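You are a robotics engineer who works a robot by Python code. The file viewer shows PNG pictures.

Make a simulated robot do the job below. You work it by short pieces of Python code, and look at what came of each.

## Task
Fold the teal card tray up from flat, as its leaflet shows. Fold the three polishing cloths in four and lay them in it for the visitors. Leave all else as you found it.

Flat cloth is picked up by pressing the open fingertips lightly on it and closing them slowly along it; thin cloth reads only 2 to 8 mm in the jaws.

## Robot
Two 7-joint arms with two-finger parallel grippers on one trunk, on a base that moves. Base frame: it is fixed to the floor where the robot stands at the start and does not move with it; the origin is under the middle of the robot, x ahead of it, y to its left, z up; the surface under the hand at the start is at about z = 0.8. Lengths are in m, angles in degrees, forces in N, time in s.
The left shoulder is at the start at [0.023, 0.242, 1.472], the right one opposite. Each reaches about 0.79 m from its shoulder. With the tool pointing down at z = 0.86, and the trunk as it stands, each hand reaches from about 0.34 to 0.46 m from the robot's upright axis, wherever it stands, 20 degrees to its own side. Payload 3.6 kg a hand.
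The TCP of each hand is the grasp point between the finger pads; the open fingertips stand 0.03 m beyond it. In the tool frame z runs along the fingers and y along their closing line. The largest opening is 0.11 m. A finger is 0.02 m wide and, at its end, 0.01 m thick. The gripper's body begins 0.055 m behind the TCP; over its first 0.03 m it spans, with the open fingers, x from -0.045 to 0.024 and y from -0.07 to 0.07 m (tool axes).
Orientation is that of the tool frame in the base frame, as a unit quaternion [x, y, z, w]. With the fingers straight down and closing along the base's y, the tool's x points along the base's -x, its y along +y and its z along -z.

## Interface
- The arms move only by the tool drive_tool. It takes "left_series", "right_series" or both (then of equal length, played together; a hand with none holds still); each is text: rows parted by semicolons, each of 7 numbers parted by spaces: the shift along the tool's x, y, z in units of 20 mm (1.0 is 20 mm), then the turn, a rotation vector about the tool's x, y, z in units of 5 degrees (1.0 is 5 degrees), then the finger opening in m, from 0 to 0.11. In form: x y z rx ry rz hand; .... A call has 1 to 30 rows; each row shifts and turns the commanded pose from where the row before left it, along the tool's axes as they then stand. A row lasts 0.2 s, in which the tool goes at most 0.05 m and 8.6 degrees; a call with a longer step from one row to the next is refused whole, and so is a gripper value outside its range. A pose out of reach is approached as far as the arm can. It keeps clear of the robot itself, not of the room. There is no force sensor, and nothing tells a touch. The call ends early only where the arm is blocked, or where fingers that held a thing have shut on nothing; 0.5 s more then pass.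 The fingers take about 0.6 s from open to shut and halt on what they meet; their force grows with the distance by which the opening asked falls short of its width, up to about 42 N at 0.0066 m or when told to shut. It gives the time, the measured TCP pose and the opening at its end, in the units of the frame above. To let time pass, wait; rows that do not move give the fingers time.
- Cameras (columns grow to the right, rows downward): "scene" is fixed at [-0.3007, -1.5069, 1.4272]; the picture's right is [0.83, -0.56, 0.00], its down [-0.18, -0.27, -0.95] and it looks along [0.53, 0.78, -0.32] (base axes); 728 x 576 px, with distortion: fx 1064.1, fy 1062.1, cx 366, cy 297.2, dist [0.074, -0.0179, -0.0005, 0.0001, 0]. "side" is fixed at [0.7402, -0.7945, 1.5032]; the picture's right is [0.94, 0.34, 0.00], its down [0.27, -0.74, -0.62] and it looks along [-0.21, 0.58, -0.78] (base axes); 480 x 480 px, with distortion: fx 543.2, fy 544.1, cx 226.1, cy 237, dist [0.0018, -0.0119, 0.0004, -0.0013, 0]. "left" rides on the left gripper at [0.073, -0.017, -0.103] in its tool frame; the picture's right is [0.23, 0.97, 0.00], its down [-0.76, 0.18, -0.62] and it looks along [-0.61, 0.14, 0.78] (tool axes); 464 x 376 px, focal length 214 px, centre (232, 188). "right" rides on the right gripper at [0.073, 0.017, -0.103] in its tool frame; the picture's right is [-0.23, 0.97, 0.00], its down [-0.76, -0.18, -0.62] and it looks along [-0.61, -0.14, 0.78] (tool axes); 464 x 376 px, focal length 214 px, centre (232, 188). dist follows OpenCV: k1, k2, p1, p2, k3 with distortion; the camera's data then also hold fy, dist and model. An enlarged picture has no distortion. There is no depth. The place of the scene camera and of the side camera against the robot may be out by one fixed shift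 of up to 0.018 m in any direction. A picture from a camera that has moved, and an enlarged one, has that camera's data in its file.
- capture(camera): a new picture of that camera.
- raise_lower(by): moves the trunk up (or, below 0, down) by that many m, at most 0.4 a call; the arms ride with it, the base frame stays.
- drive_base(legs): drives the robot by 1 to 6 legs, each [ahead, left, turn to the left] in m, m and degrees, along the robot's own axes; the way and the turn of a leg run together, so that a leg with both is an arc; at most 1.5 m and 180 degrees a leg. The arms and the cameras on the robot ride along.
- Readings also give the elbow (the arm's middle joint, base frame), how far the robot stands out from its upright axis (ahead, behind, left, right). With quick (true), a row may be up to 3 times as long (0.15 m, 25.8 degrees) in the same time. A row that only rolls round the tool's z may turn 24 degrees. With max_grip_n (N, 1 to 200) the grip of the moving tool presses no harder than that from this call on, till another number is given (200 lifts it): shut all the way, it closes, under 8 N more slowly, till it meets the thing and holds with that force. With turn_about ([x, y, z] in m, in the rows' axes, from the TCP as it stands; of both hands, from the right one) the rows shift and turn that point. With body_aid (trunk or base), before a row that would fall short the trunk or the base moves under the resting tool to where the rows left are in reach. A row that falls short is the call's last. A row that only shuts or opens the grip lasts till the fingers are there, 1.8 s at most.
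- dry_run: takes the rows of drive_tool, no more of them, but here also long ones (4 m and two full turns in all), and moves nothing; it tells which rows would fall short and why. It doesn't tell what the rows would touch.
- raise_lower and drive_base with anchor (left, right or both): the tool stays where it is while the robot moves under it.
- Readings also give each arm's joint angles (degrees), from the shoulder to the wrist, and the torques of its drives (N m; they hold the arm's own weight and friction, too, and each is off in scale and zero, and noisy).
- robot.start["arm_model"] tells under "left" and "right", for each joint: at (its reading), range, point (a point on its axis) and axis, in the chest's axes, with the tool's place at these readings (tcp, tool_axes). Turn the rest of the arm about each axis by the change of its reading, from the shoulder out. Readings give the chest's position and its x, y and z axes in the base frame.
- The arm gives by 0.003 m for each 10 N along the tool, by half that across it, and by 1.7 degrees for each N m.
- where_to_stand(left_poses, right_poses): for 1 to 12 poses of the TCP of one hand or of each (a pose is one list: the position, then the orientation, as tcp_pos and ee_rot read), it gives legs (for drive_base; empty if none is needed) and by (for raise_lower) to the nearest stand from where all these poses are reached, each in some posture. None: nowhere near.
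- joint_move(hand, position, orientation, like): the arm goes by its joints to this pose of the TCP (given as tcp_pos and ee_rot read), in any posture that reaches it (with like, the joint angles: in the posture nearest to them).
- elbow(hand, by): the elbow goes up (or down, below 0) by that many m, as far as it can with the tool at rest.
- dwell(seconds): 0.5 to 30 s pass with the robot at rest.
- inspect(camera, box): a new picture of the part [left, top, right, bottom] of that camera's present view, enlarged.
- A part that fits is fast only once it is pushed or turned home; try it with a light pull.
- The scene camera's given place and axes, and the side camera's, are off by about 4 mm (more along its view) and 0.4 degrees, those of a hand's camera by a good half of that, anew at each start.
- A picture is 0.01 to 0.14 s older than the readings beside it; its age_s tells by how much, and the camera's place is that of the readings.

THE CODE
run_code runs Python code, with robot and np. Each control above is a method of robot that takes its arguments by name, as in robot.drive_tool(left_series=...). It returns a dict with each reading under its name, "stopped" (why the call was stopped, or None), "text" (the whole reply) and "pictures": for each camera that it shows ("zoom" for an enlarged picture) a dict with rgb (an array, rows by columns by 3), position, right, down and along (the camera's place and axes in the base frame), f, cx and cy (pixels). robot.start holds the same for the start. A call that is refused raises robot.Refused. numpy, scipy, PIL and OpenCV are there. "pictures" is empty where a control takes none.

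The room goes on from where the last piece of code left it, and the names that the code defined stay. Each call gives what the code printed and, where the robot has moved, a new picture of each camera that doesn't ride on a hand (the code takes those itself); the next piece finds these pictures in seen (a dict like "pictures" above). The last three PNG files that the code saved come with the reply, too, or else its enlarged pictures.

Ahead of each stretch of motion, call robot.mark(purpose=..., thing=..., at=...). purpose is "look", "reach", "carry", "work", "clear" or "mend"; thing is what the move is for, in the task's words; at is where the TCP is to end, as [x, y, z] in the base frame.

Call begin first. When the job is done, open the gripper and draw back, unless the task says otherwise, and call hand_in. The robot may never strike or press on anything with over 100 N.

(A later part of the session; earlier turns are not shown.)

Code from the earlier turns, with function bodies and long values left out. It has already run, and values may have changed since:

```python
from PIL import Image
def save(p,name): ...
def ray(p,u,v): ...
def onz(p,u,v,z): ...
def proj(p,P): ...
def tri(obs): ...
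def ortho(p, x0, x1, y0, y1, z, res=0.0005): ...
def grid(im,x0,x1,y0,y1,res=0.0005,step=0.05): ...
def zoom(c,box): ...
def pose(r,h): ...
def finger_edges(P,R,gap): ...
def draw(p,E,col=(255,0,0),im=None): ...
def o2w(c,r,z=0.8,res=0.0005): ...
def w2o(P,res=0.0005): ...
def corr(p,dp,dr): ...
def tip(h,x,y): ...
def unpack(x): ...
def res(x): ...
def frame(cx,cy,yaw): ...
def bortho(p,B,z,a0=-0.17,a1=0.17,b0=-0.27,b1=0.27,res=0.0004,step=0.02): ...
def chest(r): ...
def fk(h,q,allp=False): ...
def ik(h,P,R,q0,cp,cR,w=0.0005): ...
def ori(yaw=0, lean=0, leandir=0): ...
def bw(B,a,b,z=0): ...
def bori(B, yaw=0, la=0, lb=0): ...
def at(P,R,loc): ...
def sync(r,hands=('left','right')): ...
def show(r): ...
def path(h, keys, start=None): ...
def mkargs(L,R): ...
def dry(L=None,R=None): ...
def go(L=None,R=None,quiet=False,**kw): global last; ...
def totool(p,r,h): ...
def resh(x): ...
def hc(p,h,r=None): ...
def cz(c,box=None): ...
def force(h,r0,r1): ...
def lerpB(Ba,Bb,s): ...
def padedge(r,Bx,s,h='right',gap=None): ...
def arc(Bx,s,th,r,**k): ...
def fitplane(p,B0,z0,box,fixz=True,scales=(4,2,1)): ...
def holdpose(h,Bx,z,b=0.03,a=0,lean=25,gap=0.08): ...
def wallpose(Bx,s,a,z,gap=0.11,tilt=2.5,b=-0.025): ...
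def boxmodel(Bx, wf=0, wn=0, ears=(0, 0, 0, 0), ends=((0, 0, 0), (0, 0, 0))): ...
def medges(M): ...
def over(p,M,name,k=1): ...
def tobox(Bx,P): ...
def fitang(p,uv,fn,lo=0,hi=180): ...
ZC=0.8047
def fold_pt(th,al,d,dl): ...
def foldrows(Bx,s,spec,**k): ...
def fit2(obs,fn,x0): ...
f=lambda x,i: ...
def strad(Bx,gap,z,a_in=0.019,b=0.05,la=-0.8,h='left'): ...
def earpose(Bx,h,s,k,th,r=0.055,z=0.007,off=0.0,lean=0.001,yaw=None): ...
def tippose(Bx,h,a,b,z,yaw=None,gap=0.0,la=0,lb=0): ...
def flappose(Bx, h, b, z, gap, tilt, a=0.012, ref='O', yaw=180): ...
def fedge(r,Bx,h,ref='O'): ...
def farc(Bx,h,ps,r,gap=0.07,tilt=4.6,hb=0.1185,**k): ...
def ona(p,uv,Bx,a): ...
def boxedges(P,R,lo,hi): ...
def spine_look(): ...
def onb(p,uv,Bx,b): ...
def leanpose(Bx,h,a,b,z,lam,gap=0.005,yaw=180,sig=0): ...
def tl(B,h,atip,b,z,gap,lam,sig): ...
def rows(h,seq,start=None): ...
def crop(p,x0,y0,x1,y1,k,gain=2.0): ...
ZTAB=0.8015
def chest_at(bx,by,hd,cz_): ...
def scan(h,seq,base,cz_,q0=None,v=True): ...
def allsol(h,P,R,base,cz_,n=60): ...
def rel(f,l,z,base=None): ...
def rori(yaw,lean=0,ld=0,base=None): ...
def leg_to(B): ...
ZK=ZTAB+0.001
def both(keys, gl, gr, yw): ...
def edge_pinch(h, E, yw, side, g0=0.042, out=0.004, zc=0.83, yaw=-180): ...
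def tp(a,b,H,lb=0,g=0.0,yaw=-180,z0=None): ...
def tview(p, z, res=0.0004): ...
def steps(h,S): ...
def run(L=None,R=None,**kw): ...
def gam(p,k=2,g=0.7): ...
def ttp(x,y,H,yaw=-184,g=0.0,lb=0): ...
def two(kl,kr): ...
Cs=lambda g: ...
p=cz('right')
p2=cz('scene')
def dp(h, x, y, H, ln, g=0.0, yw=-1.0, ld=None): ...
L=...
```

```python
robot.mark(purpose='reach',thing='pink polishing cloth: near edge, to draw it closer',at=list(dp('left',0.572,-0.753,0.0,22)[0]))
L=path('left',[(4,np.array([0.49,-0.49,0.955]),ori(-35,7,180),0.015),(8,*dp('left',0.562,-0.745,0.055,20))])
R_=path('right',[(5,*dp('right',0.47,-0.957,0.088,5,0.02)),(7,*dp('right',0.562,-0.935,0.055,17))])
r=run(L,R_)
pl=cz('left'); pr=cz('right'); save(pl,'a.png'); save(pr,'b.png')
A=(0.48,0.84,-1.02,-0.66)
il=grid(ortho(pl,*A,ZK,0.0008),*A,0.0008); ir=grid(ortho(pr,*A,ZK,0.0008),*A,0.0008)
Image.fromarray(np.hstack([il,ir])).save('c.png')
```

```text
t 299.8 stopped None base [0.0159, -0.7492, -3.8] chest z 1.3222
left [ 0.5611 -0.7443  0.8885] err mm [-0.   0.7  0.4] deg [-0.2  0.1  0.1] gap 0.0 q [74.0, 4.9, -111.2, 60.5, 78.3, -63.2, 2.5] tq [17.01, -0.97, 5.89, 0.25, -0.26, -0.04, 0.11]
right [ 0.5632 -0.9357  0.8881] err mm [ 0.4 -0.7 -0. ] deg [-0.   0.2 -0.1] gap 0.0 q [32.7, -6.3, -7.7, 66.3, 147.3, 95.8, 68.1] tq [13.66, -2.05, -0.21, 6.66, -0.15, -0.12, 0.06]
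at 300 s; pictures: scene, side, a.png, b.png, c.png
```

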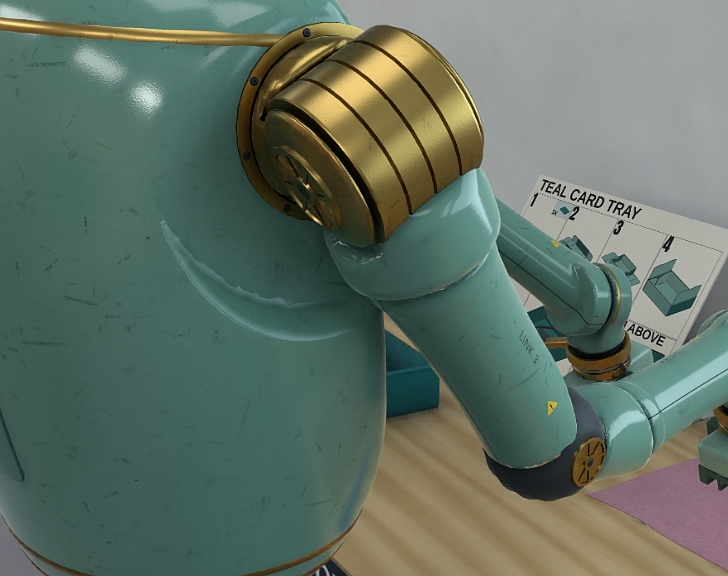

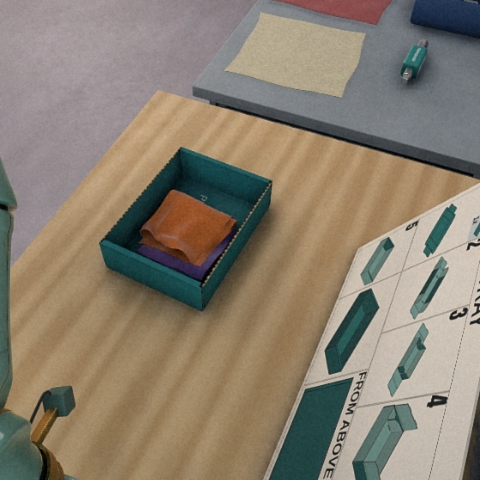

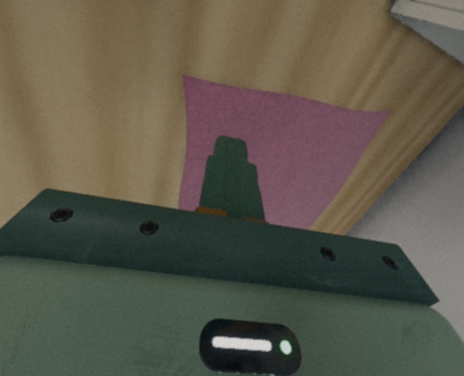

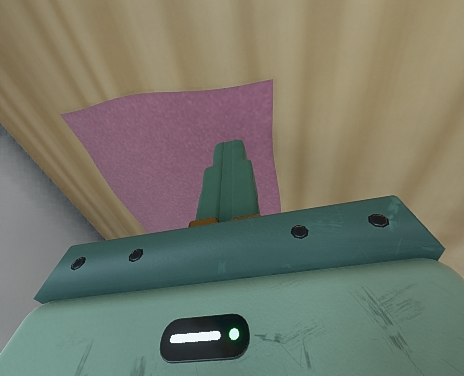

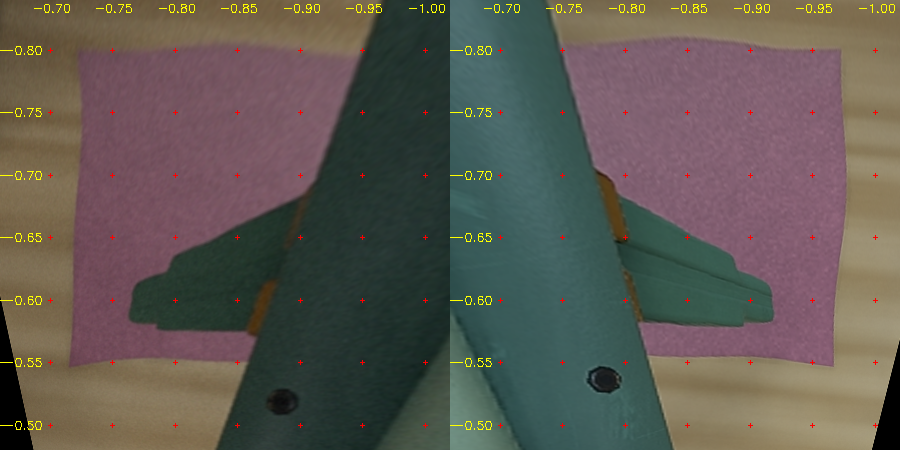

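```python
L=path('left',[(3,*dp('left',0.572,-0.753,0.012,22)),(2,*dp('left',0.572,-0.753,0.002,22)),(1,*dp('left',0.572,-0.753,0.0,22))])
R_=path('right',[(3,*dp('right',0.572,-0.931,0.012,18)),(2,*dp('right',0.572,-0.931,0.002,18)),(1,*dp('right',0.572,-0.931,0.0,18))])
r=run(L,R_)
pl2=cz('left'); pr2=cz('right'); save(pl2,'a.png'); save(pr2,'b.png')
il=grid(ortho(pl2,*A,ZK,0.0008),*A,0.0008); ir=grid(ortho(pr2,*A,ZK,0.0008),*A,0.0008)
Image.fromarray(np.hstack([il,ir])).save('c.png')
```

```text
t 301.3 stopped None base [0.0159, -0.7492, -3.8] chest z 1.3222
left [ 0.5702 -0.7528  0.8338] err mm [0.2 0.2 0.7] deg [0.  0.2 0.1] gap 0.0 q [65.4, -3.3, -110.9, 40.9, 74.3, -54.2, -6.8] tq [15.27, -1.92, 3.99, 0.22, -0.15, -0.04, 0.12]
right [ 0.5725 -0.9323  0.8347] err mm [ 0.3 -1.3  1.6] deg [-0.  -0.1  0. ] gap 0.0 q [35.4, -9.0, -2.5, 50.5, 150.0, 77.4, 73.8] tq [12.37, -3.01, -0.53, 5.08, -0.05, -0.04, 0.16]
at 301 s; pictures: scene, side, a.png, b.png, c.png
```

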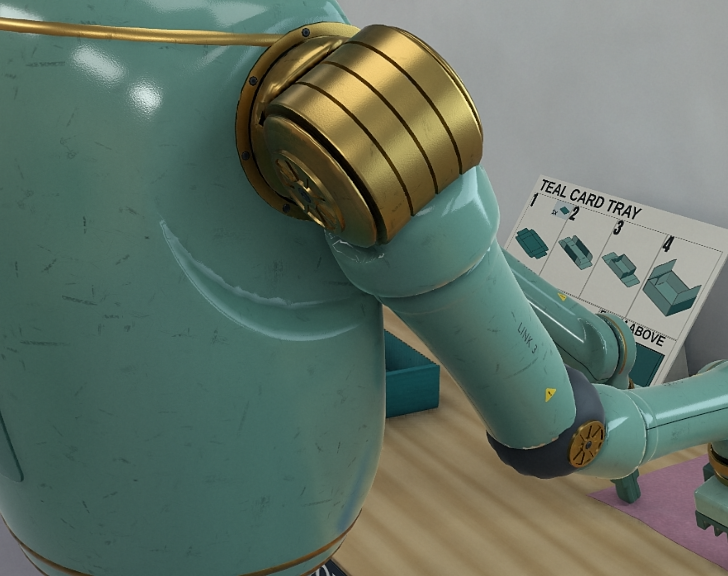

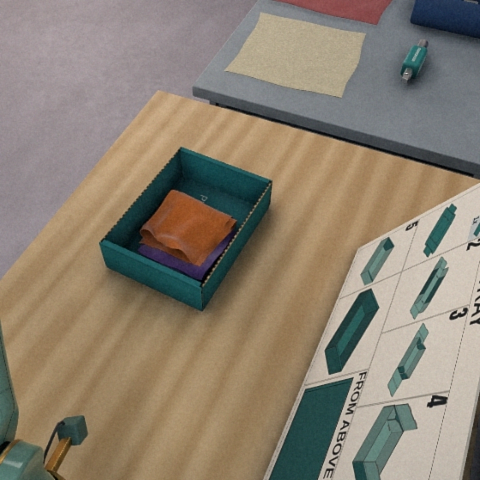

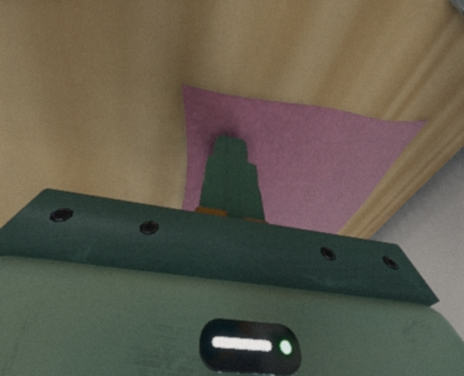

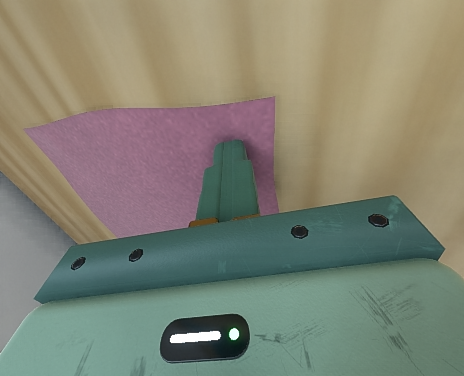

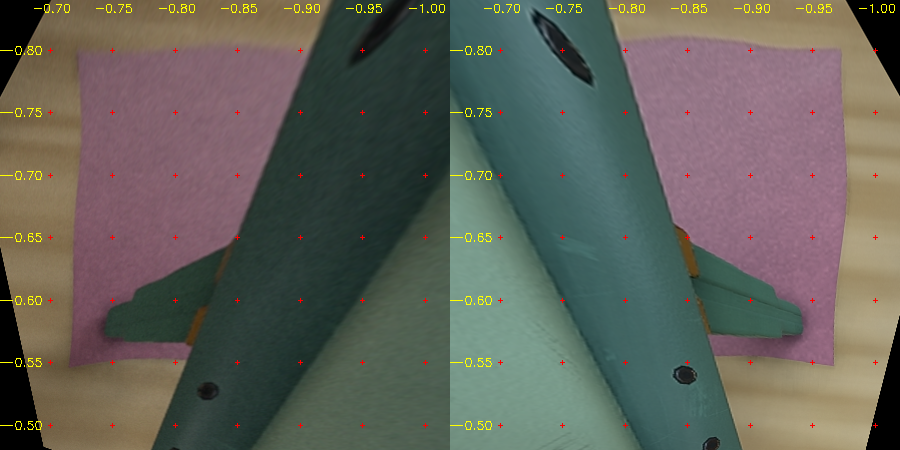

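```python
robot.mark(purpose='work',thing='pink polishing cloth: slide it into reach',at=list(dp('left',0.372,-0.703,-0.001,10)[0]))
L=path('left',[(1,*dp('left',0.569,-0.7522,-0.001,22)),(4,*dp('left',0.512,-0.738,-0.001,19))])
R_=path('right',[(1,*dp('right',0.569,-0.9302,0.0,18)),(4,*dp('right',0.512,-0.916,0.0,15))])
r=run(L,R_)
pl2=cz('left'); pr2=cz('right'); save(pl2,'a.png'); save(pr2,'b.png')
A=(0.44,0.80,-1.0,-0.64)
il=grid(ortho(pl2,*A,ZK,0.0008),*A,0.0008); ir=grid(ortho(pr2,*A,ZK,0.0008),*A,0.0008)
Image.fromarray(np.hstack([il,ir])).save('c.png')
```

```text
t 302.8 stopped None base [0.0159, -0.7492, -3.8] chest z 1.3212
left [ 0.5122 -0.7379  0.834 ] err mm [0.5 0.1 1.9] deg [-0.  -0.2  0. ] gap 0.0 q [69.2, 5.7, -115.8, 64.7, 70.3, -60.3, 11.1] tq [13.43, -0.87, 4.55, 0.67, 0.08, -0.07, 0.05]
right [ 0.5142 -0.9175  0.8343] err mm [ 0.3 -1.5  1.2] deg [ 0.3 -0.3 -0. ] gap 0.0 q [23.7, -8.1, -8.0, 69.5, 146.7, 90.4, 71.3] tq [11.1, -3.18, -0.62, 5.12, -0.07, 0.02, 0.04]
at 303 s; pictures: scene, side, a.png, b.png, c.png
```

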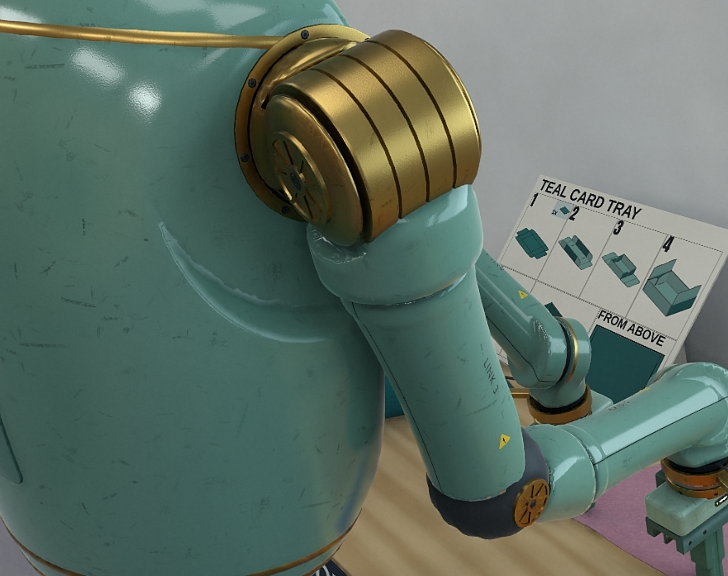

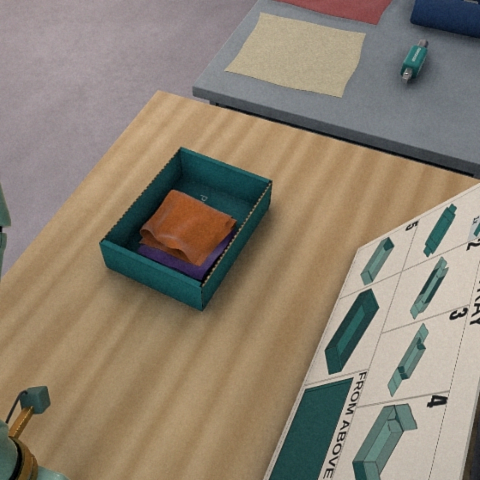

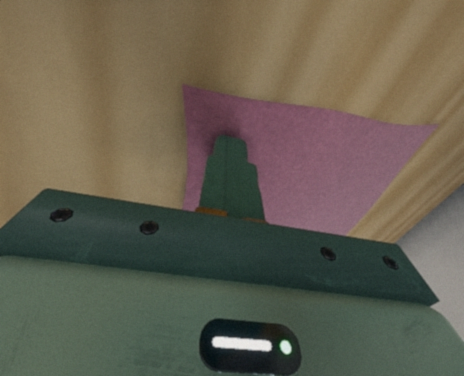

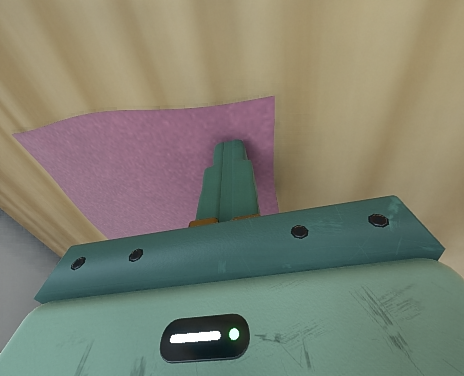

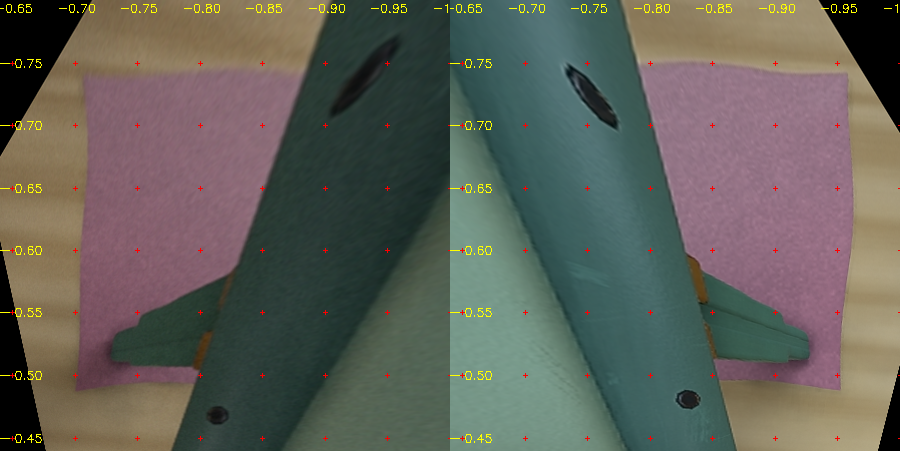

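```python
L=path('left',[(8,*dp('left',0.368,-0.703,-0.001,10)),(1,*dp('left',0.368,-0.703,0.002,10)),(1,*dp('left',0.372,-0.703,0.02,9))])
R_=path('right',[(8,*dp('right',0.368,-0.881,0.0,6)),(1,*dp('right',0.368,-0.881,0.003,6)),(1,*dp('right',0.372,-0.881,0.02,5))])
YW=-1.0
L2=path('left',[(2,np.array([0.42,-0.704,0.872]),ori(-90+YW,4,180),0.025),(2,np.array([0.468,-0.706,0.866]),ori(-90+YW),0.048)],start=L[-1])
R2=path('right',[(2,np.array([0.42,-0.883,0.872]),ori(90+YW,2,180),0.025),(2,np.array([0.468,-0.886,0.866]),ori(90+YW),0.048)],start=R_[-1])
r=run(L+L2,R_+R2)
pl2=cz('left'); pr2=cz('right'); save(pl2,'a.png'); save(pr2,'b.png')
A=(0.30,0.64,-0.97,-0.62)
il=grid(ortho(pl2,*A,ZK,0.0007),*A,0.0007); ir=grid(ortho(pr2,*A,ZK,0.0007),*A,0.0007)
Image.fromarray(np.hstack([il,ir])).save('c.png')
```

```text
t 306.0 stopped None base [0.0159, -0.7492, -3.8] chest z 1.321
left [ 0.4673 -0.705   0.8656] err mm [-0.7  1.  -0.4] deg [-0.3  0.  -0.1] gap 0.0478 q [73.5, 13.7, -112.1, 73.9, 96.5, -70.1, -0.8] tq [16.05, -0.66, 6.23, 0.8, -0.03, 0.01, 0.12]
right [ 0.4681 -0.8865  0.8662] err mm [ 0.1 -0.5  0.2] deg [ 0.2  0.2 -0.1] gap 0.048 q [25.9, -6.6, -16.4, 74.2, 139.1, 121.2, 63.7] tq [11.67, -3.78, -0.16, 6.6, -0.12, 0.01, 0.11]
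at 306 s; pictures: scene, side, a.png, b.png, c.png
```

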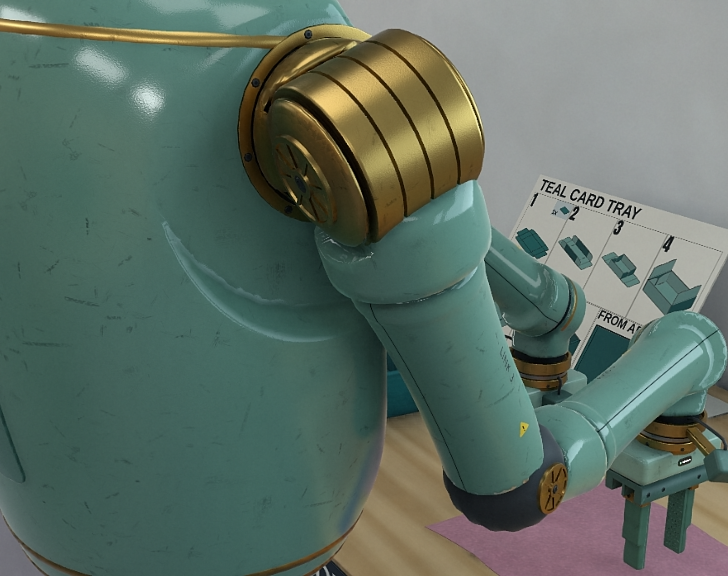

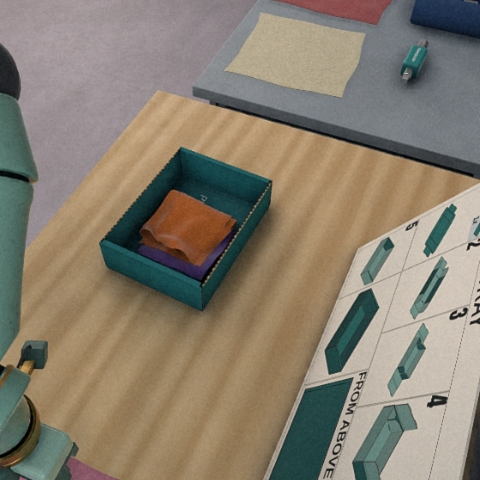

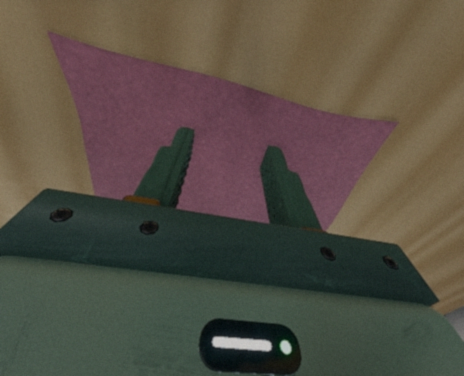

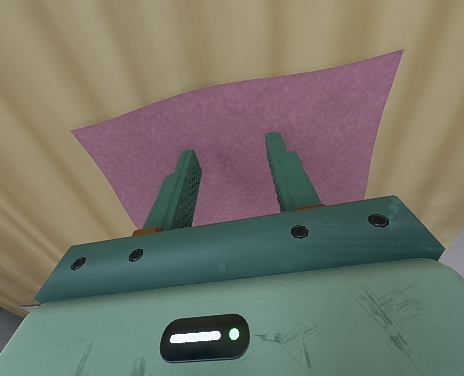

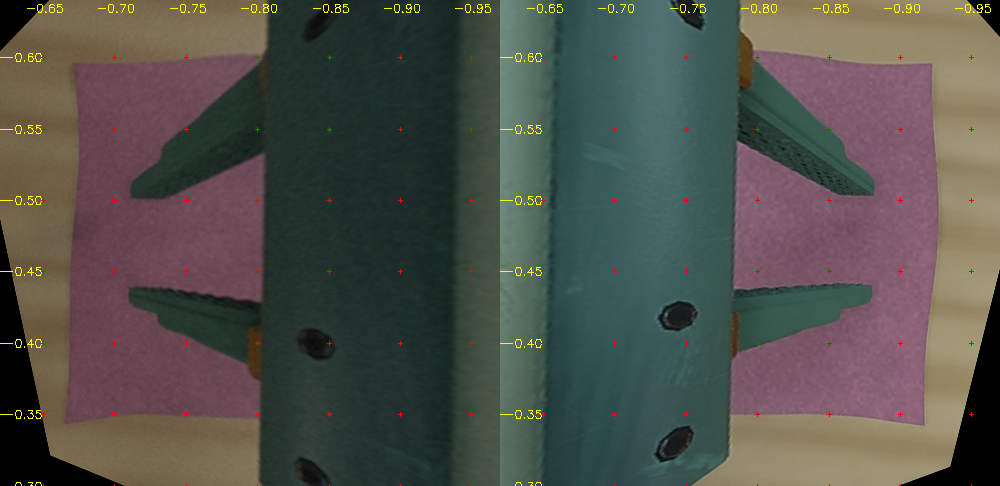

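```python
gl=np.array([0.4715,-0.706,0.8315]); gr=np.array([0.4705,-0.887,0.8318])
robot.mark(purpose='reach',thing='pink polishing cloth: midline, for the first fold',at=list(gl))
L=path('left',[(2,gl+[0,0,0.007],ori(-90+YW),0.048),(2,gl,None,0.048)])
R_=path('right',[(2,gr+[0,0,0.007],ori(90+YW),0.048),(2,gr,None,0.048)])
r=run(L,R_)
pl2=cz('left'); pr2=cz('right'); save(pl2,'a.png'); save(pr2,'b.png')
il=grid(ortho(pl2,*A,ZK,0.0007),*A,0.0007); ir=grid(ortho(pr2,*A,ZK,0.0007),*A,0.0007)
Image.fromarray(np.hstack([il,ir])).save('c.png')
```

```text
t 307.2 stopped None base [0.0159, -0.7492, -3.8] chest z 1.3213
left [ 0.4717 -0.7055  0.8327] err mm [0.2 0.5 1.2] deg [-0.2 -0.2  0. ] gap 0.0478 q [68.9, 10.9, -111.5, 65.6, 94.6, -67.2, -5.7] tq [13.87, -1.17, 5.2, 0.27, -0.03, -0.05, 0.04]
right [ 0.4704 -0.8879  0.8328] err mm [-0.1 -0.9  1. ] deg [ 0.2 -0.2 -0.1] gap 0.048 q [25.8, -9.1, -12.4, 66.7, 140.8, 110.4, 66.8] tq [11.57, -4.12, -0.23, 5.36, -0.08, 0.02, 0.1]
at 307 s; pictures: scene, side, a.png, b.png, c.png
```

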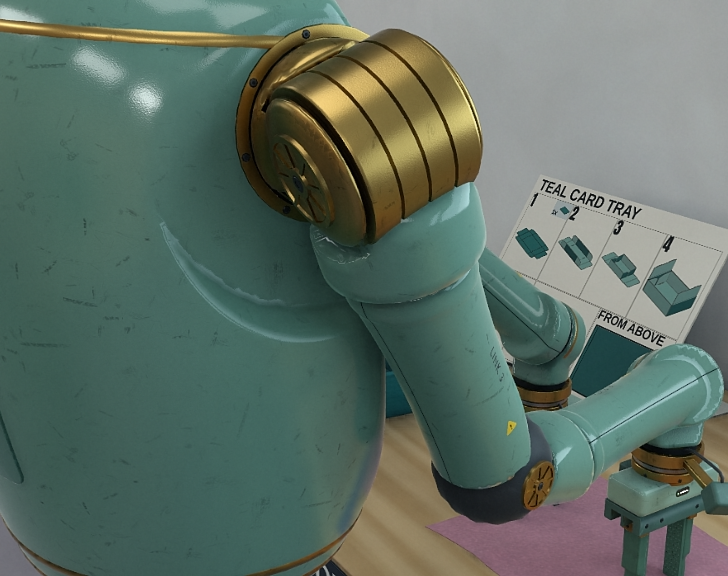

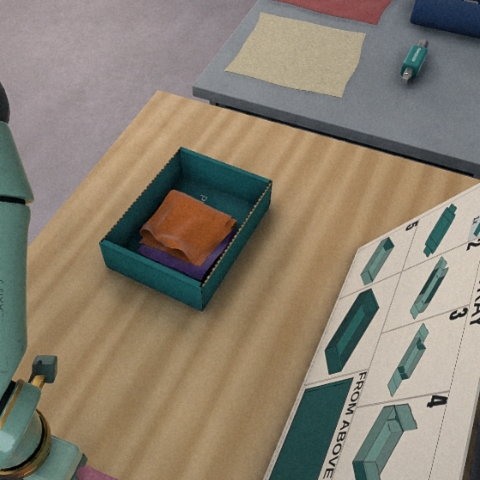

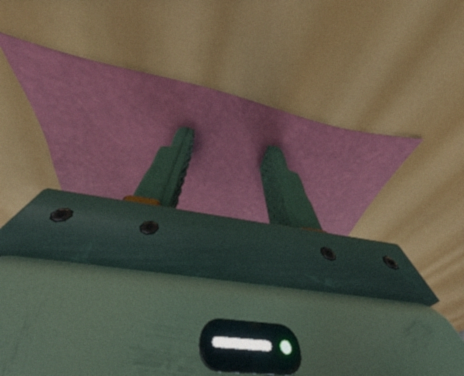

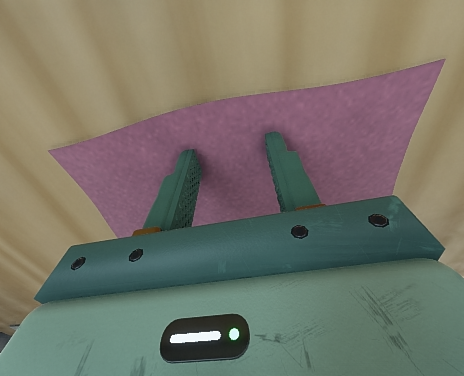

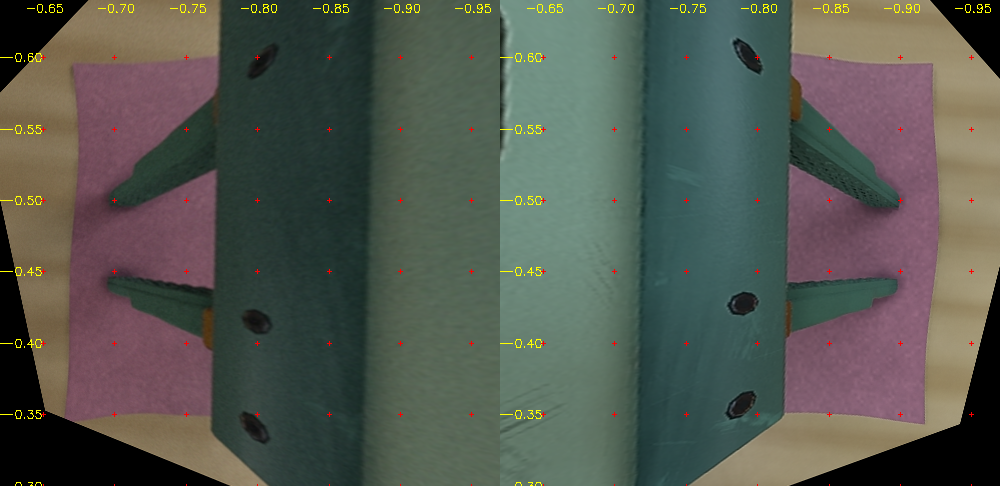

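```python
robot.mark(purpose='work',thing='pink polishing cloth: pinch the midline',at=list(gl))
gs=[0.042,0.035,0.028,0.021,0.014,0.007,0.0,0.0]
L=[(gl,ori(-90+YW),g) for g in gs]; R_=[(gr,ori(90+YW),g) for g in gs]
r=run(L,R_)
pl2=cz('left'); pr2=cz('right')
zl=cz('left',[150,50,310,180]); zr=cz('right',[150,50,310,180])
Image.fromarray(np.hstack([pl2['rgb'],pr2['rgb']])).save('a.png')
Image.fromarray(np.hstack([zl['rgb'],zr['rgb']])).save('b.png')
il=grid(ortho(pl2,*A,ZK,0.0007),*A,0.0007); ir=grid(ortho(pr2,*A,ZK,0.0007),*A,0.0007)
Image.fromarray(np.hstack([il,ir])).save('c.png')
```

```text
t 311.1 stopped None base [0.0159, -0.7492, -3.8] chest z 1.3212
left [ 0.4718 -0.7057  0.8327] err mm [0.3 0.3 1.2] deg [-0.1 -0.2  0.1] gap 0.0018 q [68.9, 10.8, -111.5, 65.6, 94.6, -67.4, -5.5] tq [14.67, -0.46, 4.8, 0.65, -0.01, -0.04, 0.11]
right [ 0.4705 -0.8877  0.8328] err mm [ 0.  -0.7  1. ] deg [-0.1 -0.4 -0.1] gap 0.0018 q [25.6, -9.2, -12.3, 67.0, 140.6, 110.3, 66.9] tq [10.39, -3.87, -0.34, 5.26, 0.06, 0.11, 0.06]
at 311 s; pictures: scene, side, a.png, b.png, c.png
```

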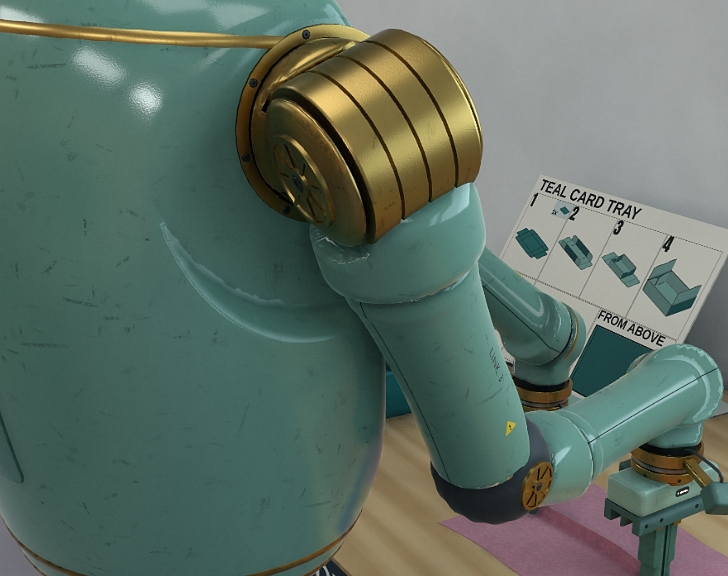

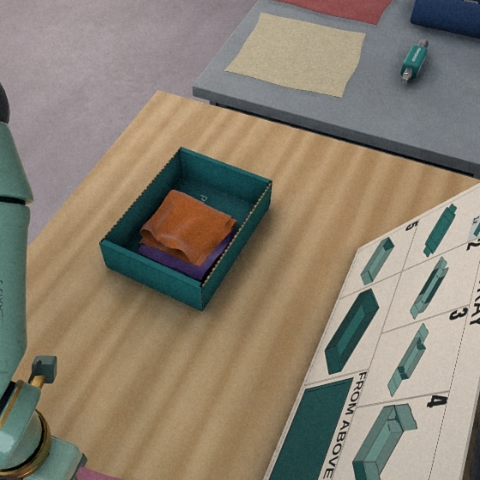

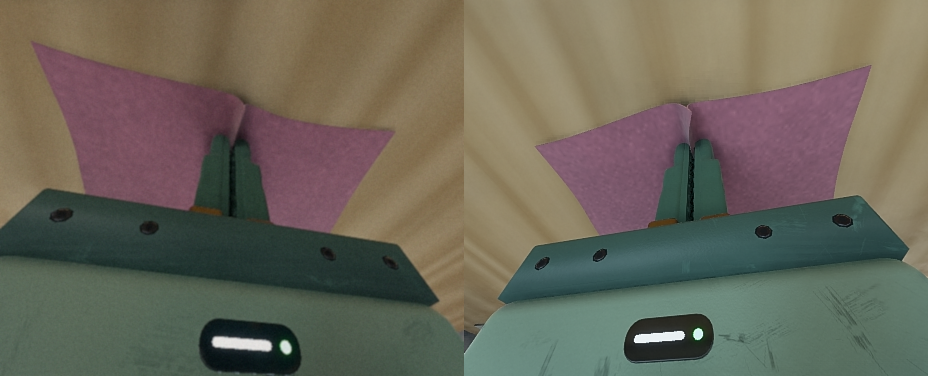

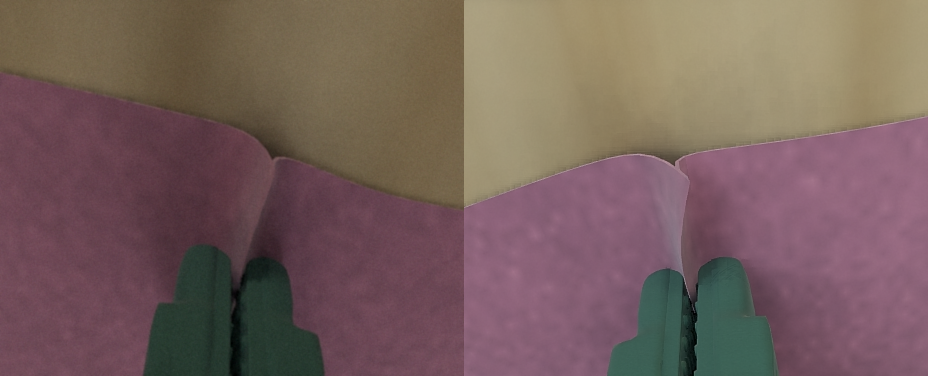

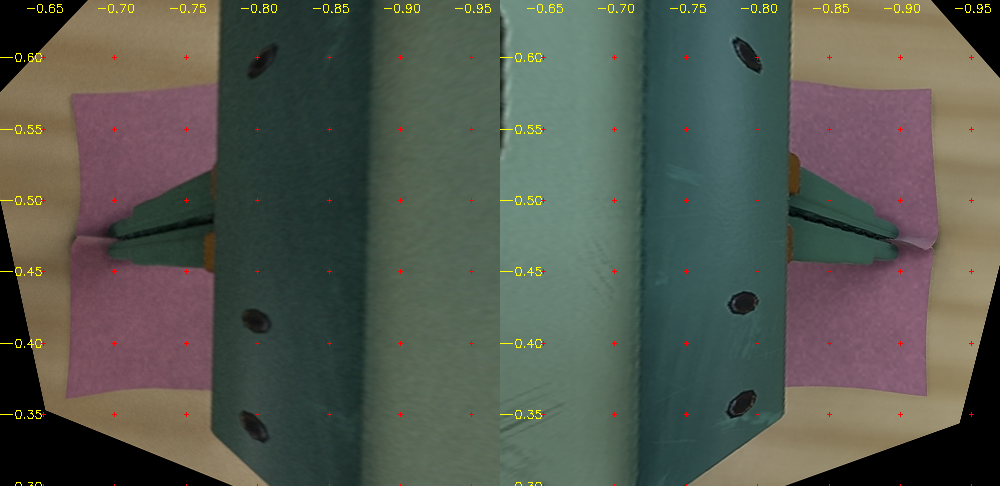

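```python
X0=0.048
KA=[(2,0.002,0.03,0,0),(3,0.016,0.10,0,0),(2,0.036,0.120,0,0),(2,X0,0.120,0,0)]
KB=[(1,X0-0.008,0.108,0,0),(2,X0-0.04,0.095,-2,0),(2,X0-0.077,0.07,-5,0),(2,X0-0.112,0.039,-8,0),(2,X0-0.135,0.013,-11,0),(1,X0-0.141,0.007,-11,0)]
KC=[(1,X0-0.145,0.009,-9,0.014),(1,X0-0.154,0.011,-6,0.028),(1,X0-0.163,0.022,-2,0.04),(1,X0-0.158,0.05,0,0.042)]
L,R_=both(KA+KB+KC,gl,gr,YW)
t=robot.dry_run(**mkargs(L,R_))['text']; print(len(L),steps('left',L),t[:600])
if 'every row' in t:
    robot.mark(purpose='work',thing='pink polishing cloth: first fold',at=list(L[-5][0]))
    L,R_=both(KA,gl,gr,YW); r=run(L,R_)
    pl2=cz('left'); pr2=cz('right')
    Image.fromarray(np.hstack([pl2['rgb'],pr2['rgb']])).save('a.png')
```

```text
23 (np.float64(0.0287), np.float64(4.0)) every row is in reach
t 313.5 stopped None base [0.0159, -0.7492, -3.8] chest z 1.3217
left [ 0.5189 -0.7066  0.953 ] err mm [-0.6  0.2  0. ] deg [-0.1 -0.2  0. ] gap 0.0018 q [82.5, 14.0, -107.9, 71.9, 108.6, -79.7, -4.4] tq [17.41, -0.59, 6.91, -0.16, 0.08, -0.23, 0.07]
right [ 0.5181 -0.8892  0.9532] err mm [-0.4 -1.4  0.2] deg [ 0.2 -0.3 -0.1] gap 0.0018 q [38.9, -4.3, -19.9, 72.4, 137.3, 136.3, 57.7] tq [13.92, -2.37, 0.71, 6.65, -0.23, 0.03, 0.14]
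at 314 s; pictures: scene, side, a.png
```

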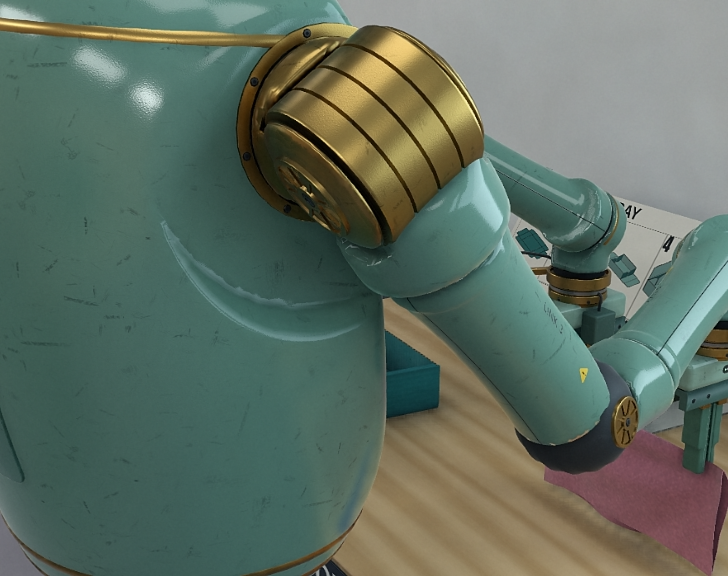

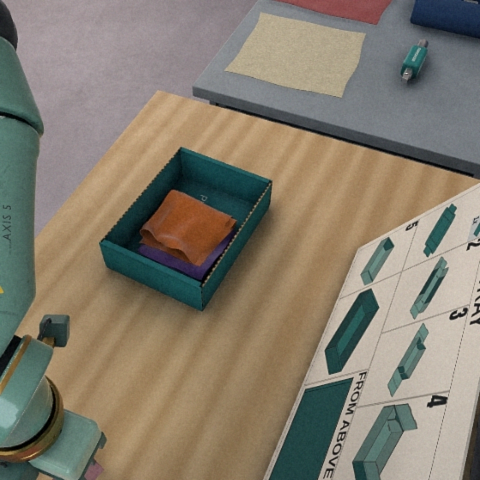

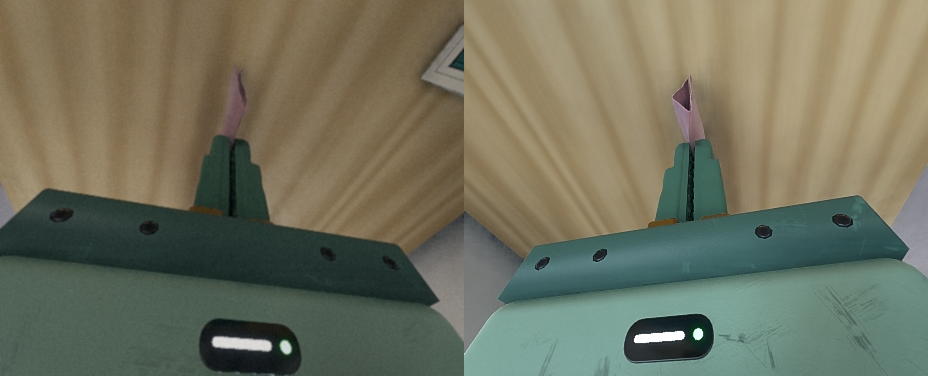

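```python
L,R_=both(KB,gl,gr,YW); r=run(L,R_)
pl2=cz('left'); pr2=cz('right')
Image.fromarray(np.hstack([pl2['rgb'],pr2['rgb']])).save('a.png')
A=(0.28,0.58,-0.97,-0.62)
il=grid(ortho(pl2,*A,ZK+0.002,0.0007),*A,0.0007); ir=grid(ortho(pr2,*A,ZK+0.002,0.0007),*A,0.0007)
Image.fromarray(np.hstack([il,ir])).save('c.png')
```

```text
t 317.1 stopped None base [0.0159, -0.7492, -3.8] chest z 1.3213
left [ 0.373 -0.704  0.839] err mm [ 0.2  0.3 -0.4] deg [0.1 0.1 0.2] gap 0.0018 q [70.9, 16.0, -121.7, 96.9, 66.9, -71.3, 34.8] tq [13.34, -0.48, 6.08, 2.01, -0.06, -0.1, 0.04]
right [ 0.3717 -0.8856  0.8397] err mm [-0.1 -0.3  0.3] deg [-0.2 -0.  -0.2] gap 0.0018 q [1.5, -2.3, -21.3, 100.0, 139.1, 108.0, 73.6] tq [6.78, -2.73, -0.15, 6.45, -0.12, 0.0, 0.04]
at 317 s; pictures: scene, side, a.png, c.png
```

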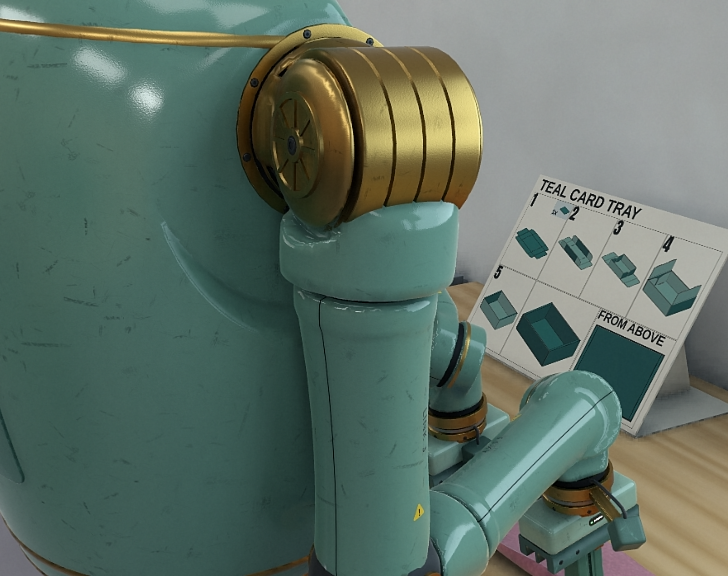

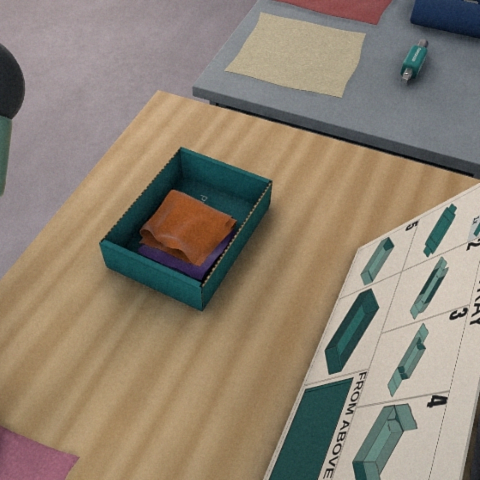

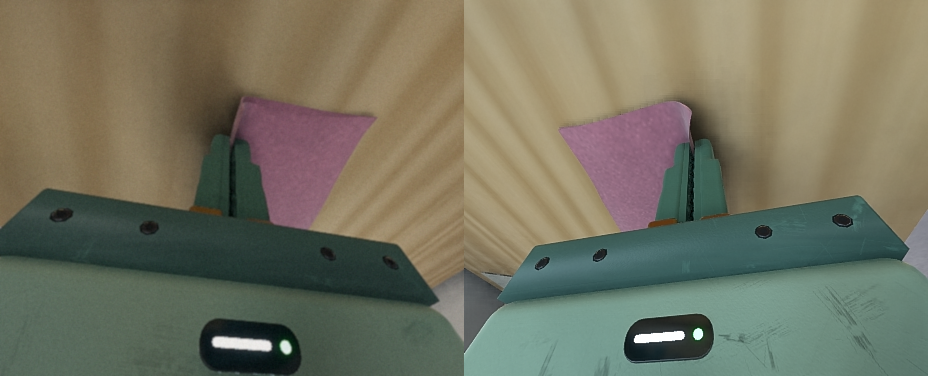

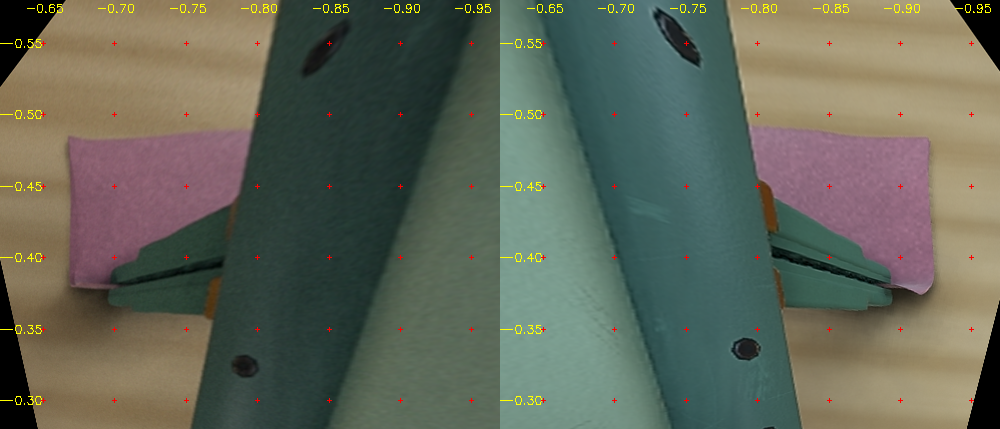

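```python
L,R_=both(KC[:3],gl,gr,YW)
(P0,Rg,g0),seq=edge_pinch('left',(0.422,-0.669),-1.0,+1,g0=0.042,out=0.004,zc=0.8313,yaw=0)
print(P0)
L2=path('left',[(2,np.array([0.368,-0.702,0.882]),ori(-80),0.042),(10,np.array([P0[0],P0[1],0.882]),Rg,0.042)],start=L[-1])
R2=path('right',[(2,np.array([0.366,-0.888,0.885]),ori(89),0.042),(10,np.array([0.40,-1.0,0.925]),ori(87),0.042)],start=R_[-1])
print(robot.dry_run(**mkargs(L+L2+path('left',[(4,P0,Rg,g0)],start=L2[-1]),None))['text'][:400])
robot.mark(purpose='reach',thing='pink polishing cloth: let go of the first fold and go to the end of the strip',at=list(P0))
r=run(L+L2,R_+R2)
if r:
    pl2=cz('left'); pr2=cz('right')
    Image.fromarray(np.hstack([pl2['rgb'],pr2['rgb']])).save('a.png')
    il=grid(ortho(pl2,*A,ZK+0.002,0.0007),*A,0.0007); ir=grid(ortho(pr2,*A,ZK+0.002,0.0007),*A,0.0007)
    Image.fromarray(np.hstack([il,ir])).save('c.png')
```

```text
[ 0.4217 -0.6872  0.8313]
every row is in reach
t 320.6 stopped None base [0.0159, -0.7492, -3.8] chest z 1.3214
left [ 0.4216 -0.6871  0.8812] err mm [-0.1  0.1 -0.8] deg [ 0.1 -0.   0.2] gap 0.0428 q [76.1, 20.6, -114.7, 90.5, 90.9, -70.2, 100.4] tq [14.51, -0.34, 6.67, 1.56, -0.02, -0.03, 0.05]
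right [ 0.3993 -1.0014  0.9253] err mm [-0.7 -1.4  0.3] deg [-0.  -0.3 -0.1] gap 0.0428 q [16.4, 16.3, -17.2, 104.8, 142.4, 145.6, 53.1] tq [9.5, 1.48, 2.02, 5.85, -0.14, 0.07, 0.14]
at 321 s; pictures: scene, side, a.png, c.png
```

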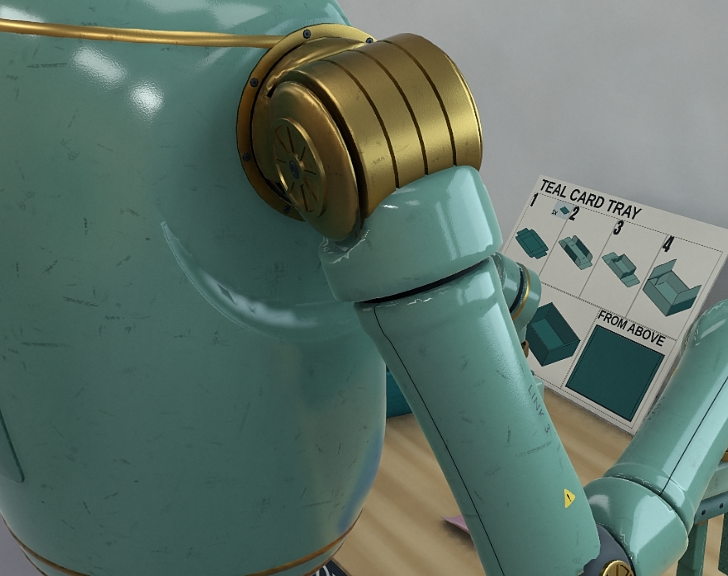

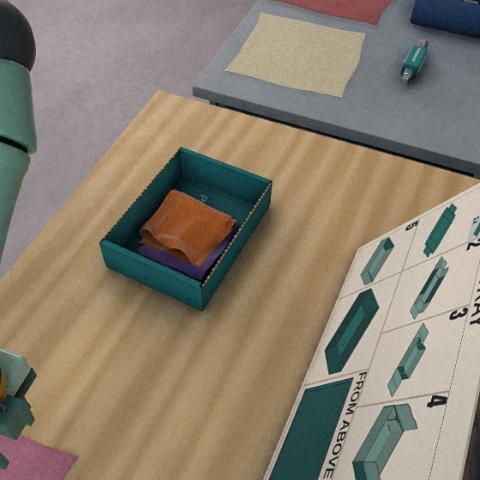

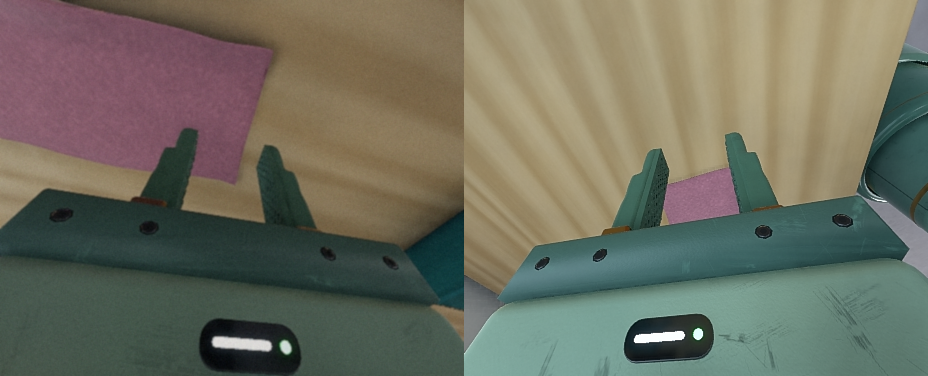

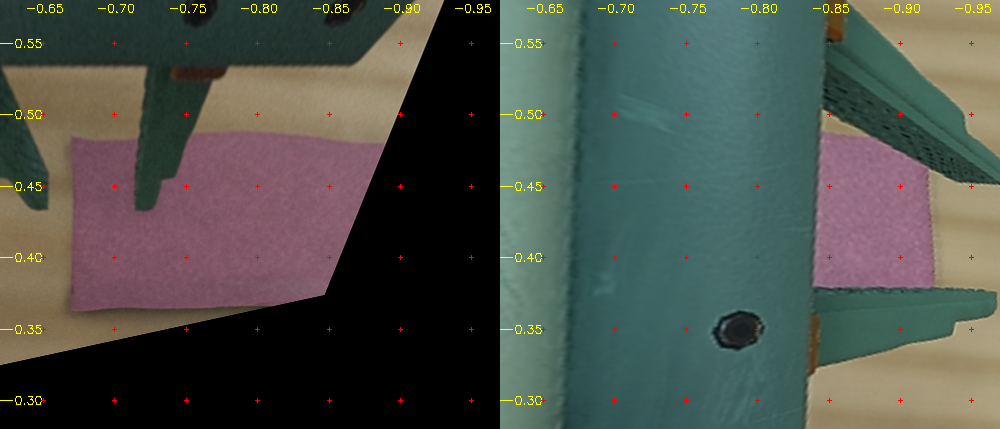

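```python
z=cz('left',[190,30,330,200]); save(z,'a.png')
(P0,Rg,g0),seq=edge_pinch('left',(0.4235,-0.6697),-0.3,+1,g0=0.042,out=0.004,zc=0.8313,yaw=0)
robot.mark(purpose='reach',thing='pink polishing cloth: end of the strip',at=list(P0))
L=path('left',[(3,P0+[0,0,0.007],Rg,g0),(2,P0,Rg,g0)])
r=run(L)
pl2=cz('left'); z2=cz('left',[150,60,330,210]); save(z2,'b.png')
A=(0.34,0.51,-0.76,-0.62)
Image.fromarray(grid(ortho(pl2,*A,ZK,0.0003),*A,0.0003,0.02)).save('c.png')
```

```text
t 322.0 stopped None base [0.0159, -0.7492, -3.8] chest z 1.3215
left [ 0.4236 -0.688   0.8324] err mm [ 0.2 -0.1  1.1] deg [-0.   0.1 -0.2] gap 0.0428 q [69.6, 17.5, -114.5, 81.0, 87.5, -65.8, 95.5] tq [12.59, -0.28, 5.13, 1.43, 0.07, 0.09, 0.09]
right [ 0.3996 -1.0015  0.9251] err mm [-0.4 -1.5  0.1] deg [-0.1 -0.2 -0.1] gap 0.0428 q [16.4, 16.3, -17.1, 104.7, 142.4, 145.5, 53.1] tq [9.11, 0.96, 2.6, 5.59, -0.08, 0.05, 0.08]
at 322 s; pictures: scene, side, a.png, b.png, c.png
```

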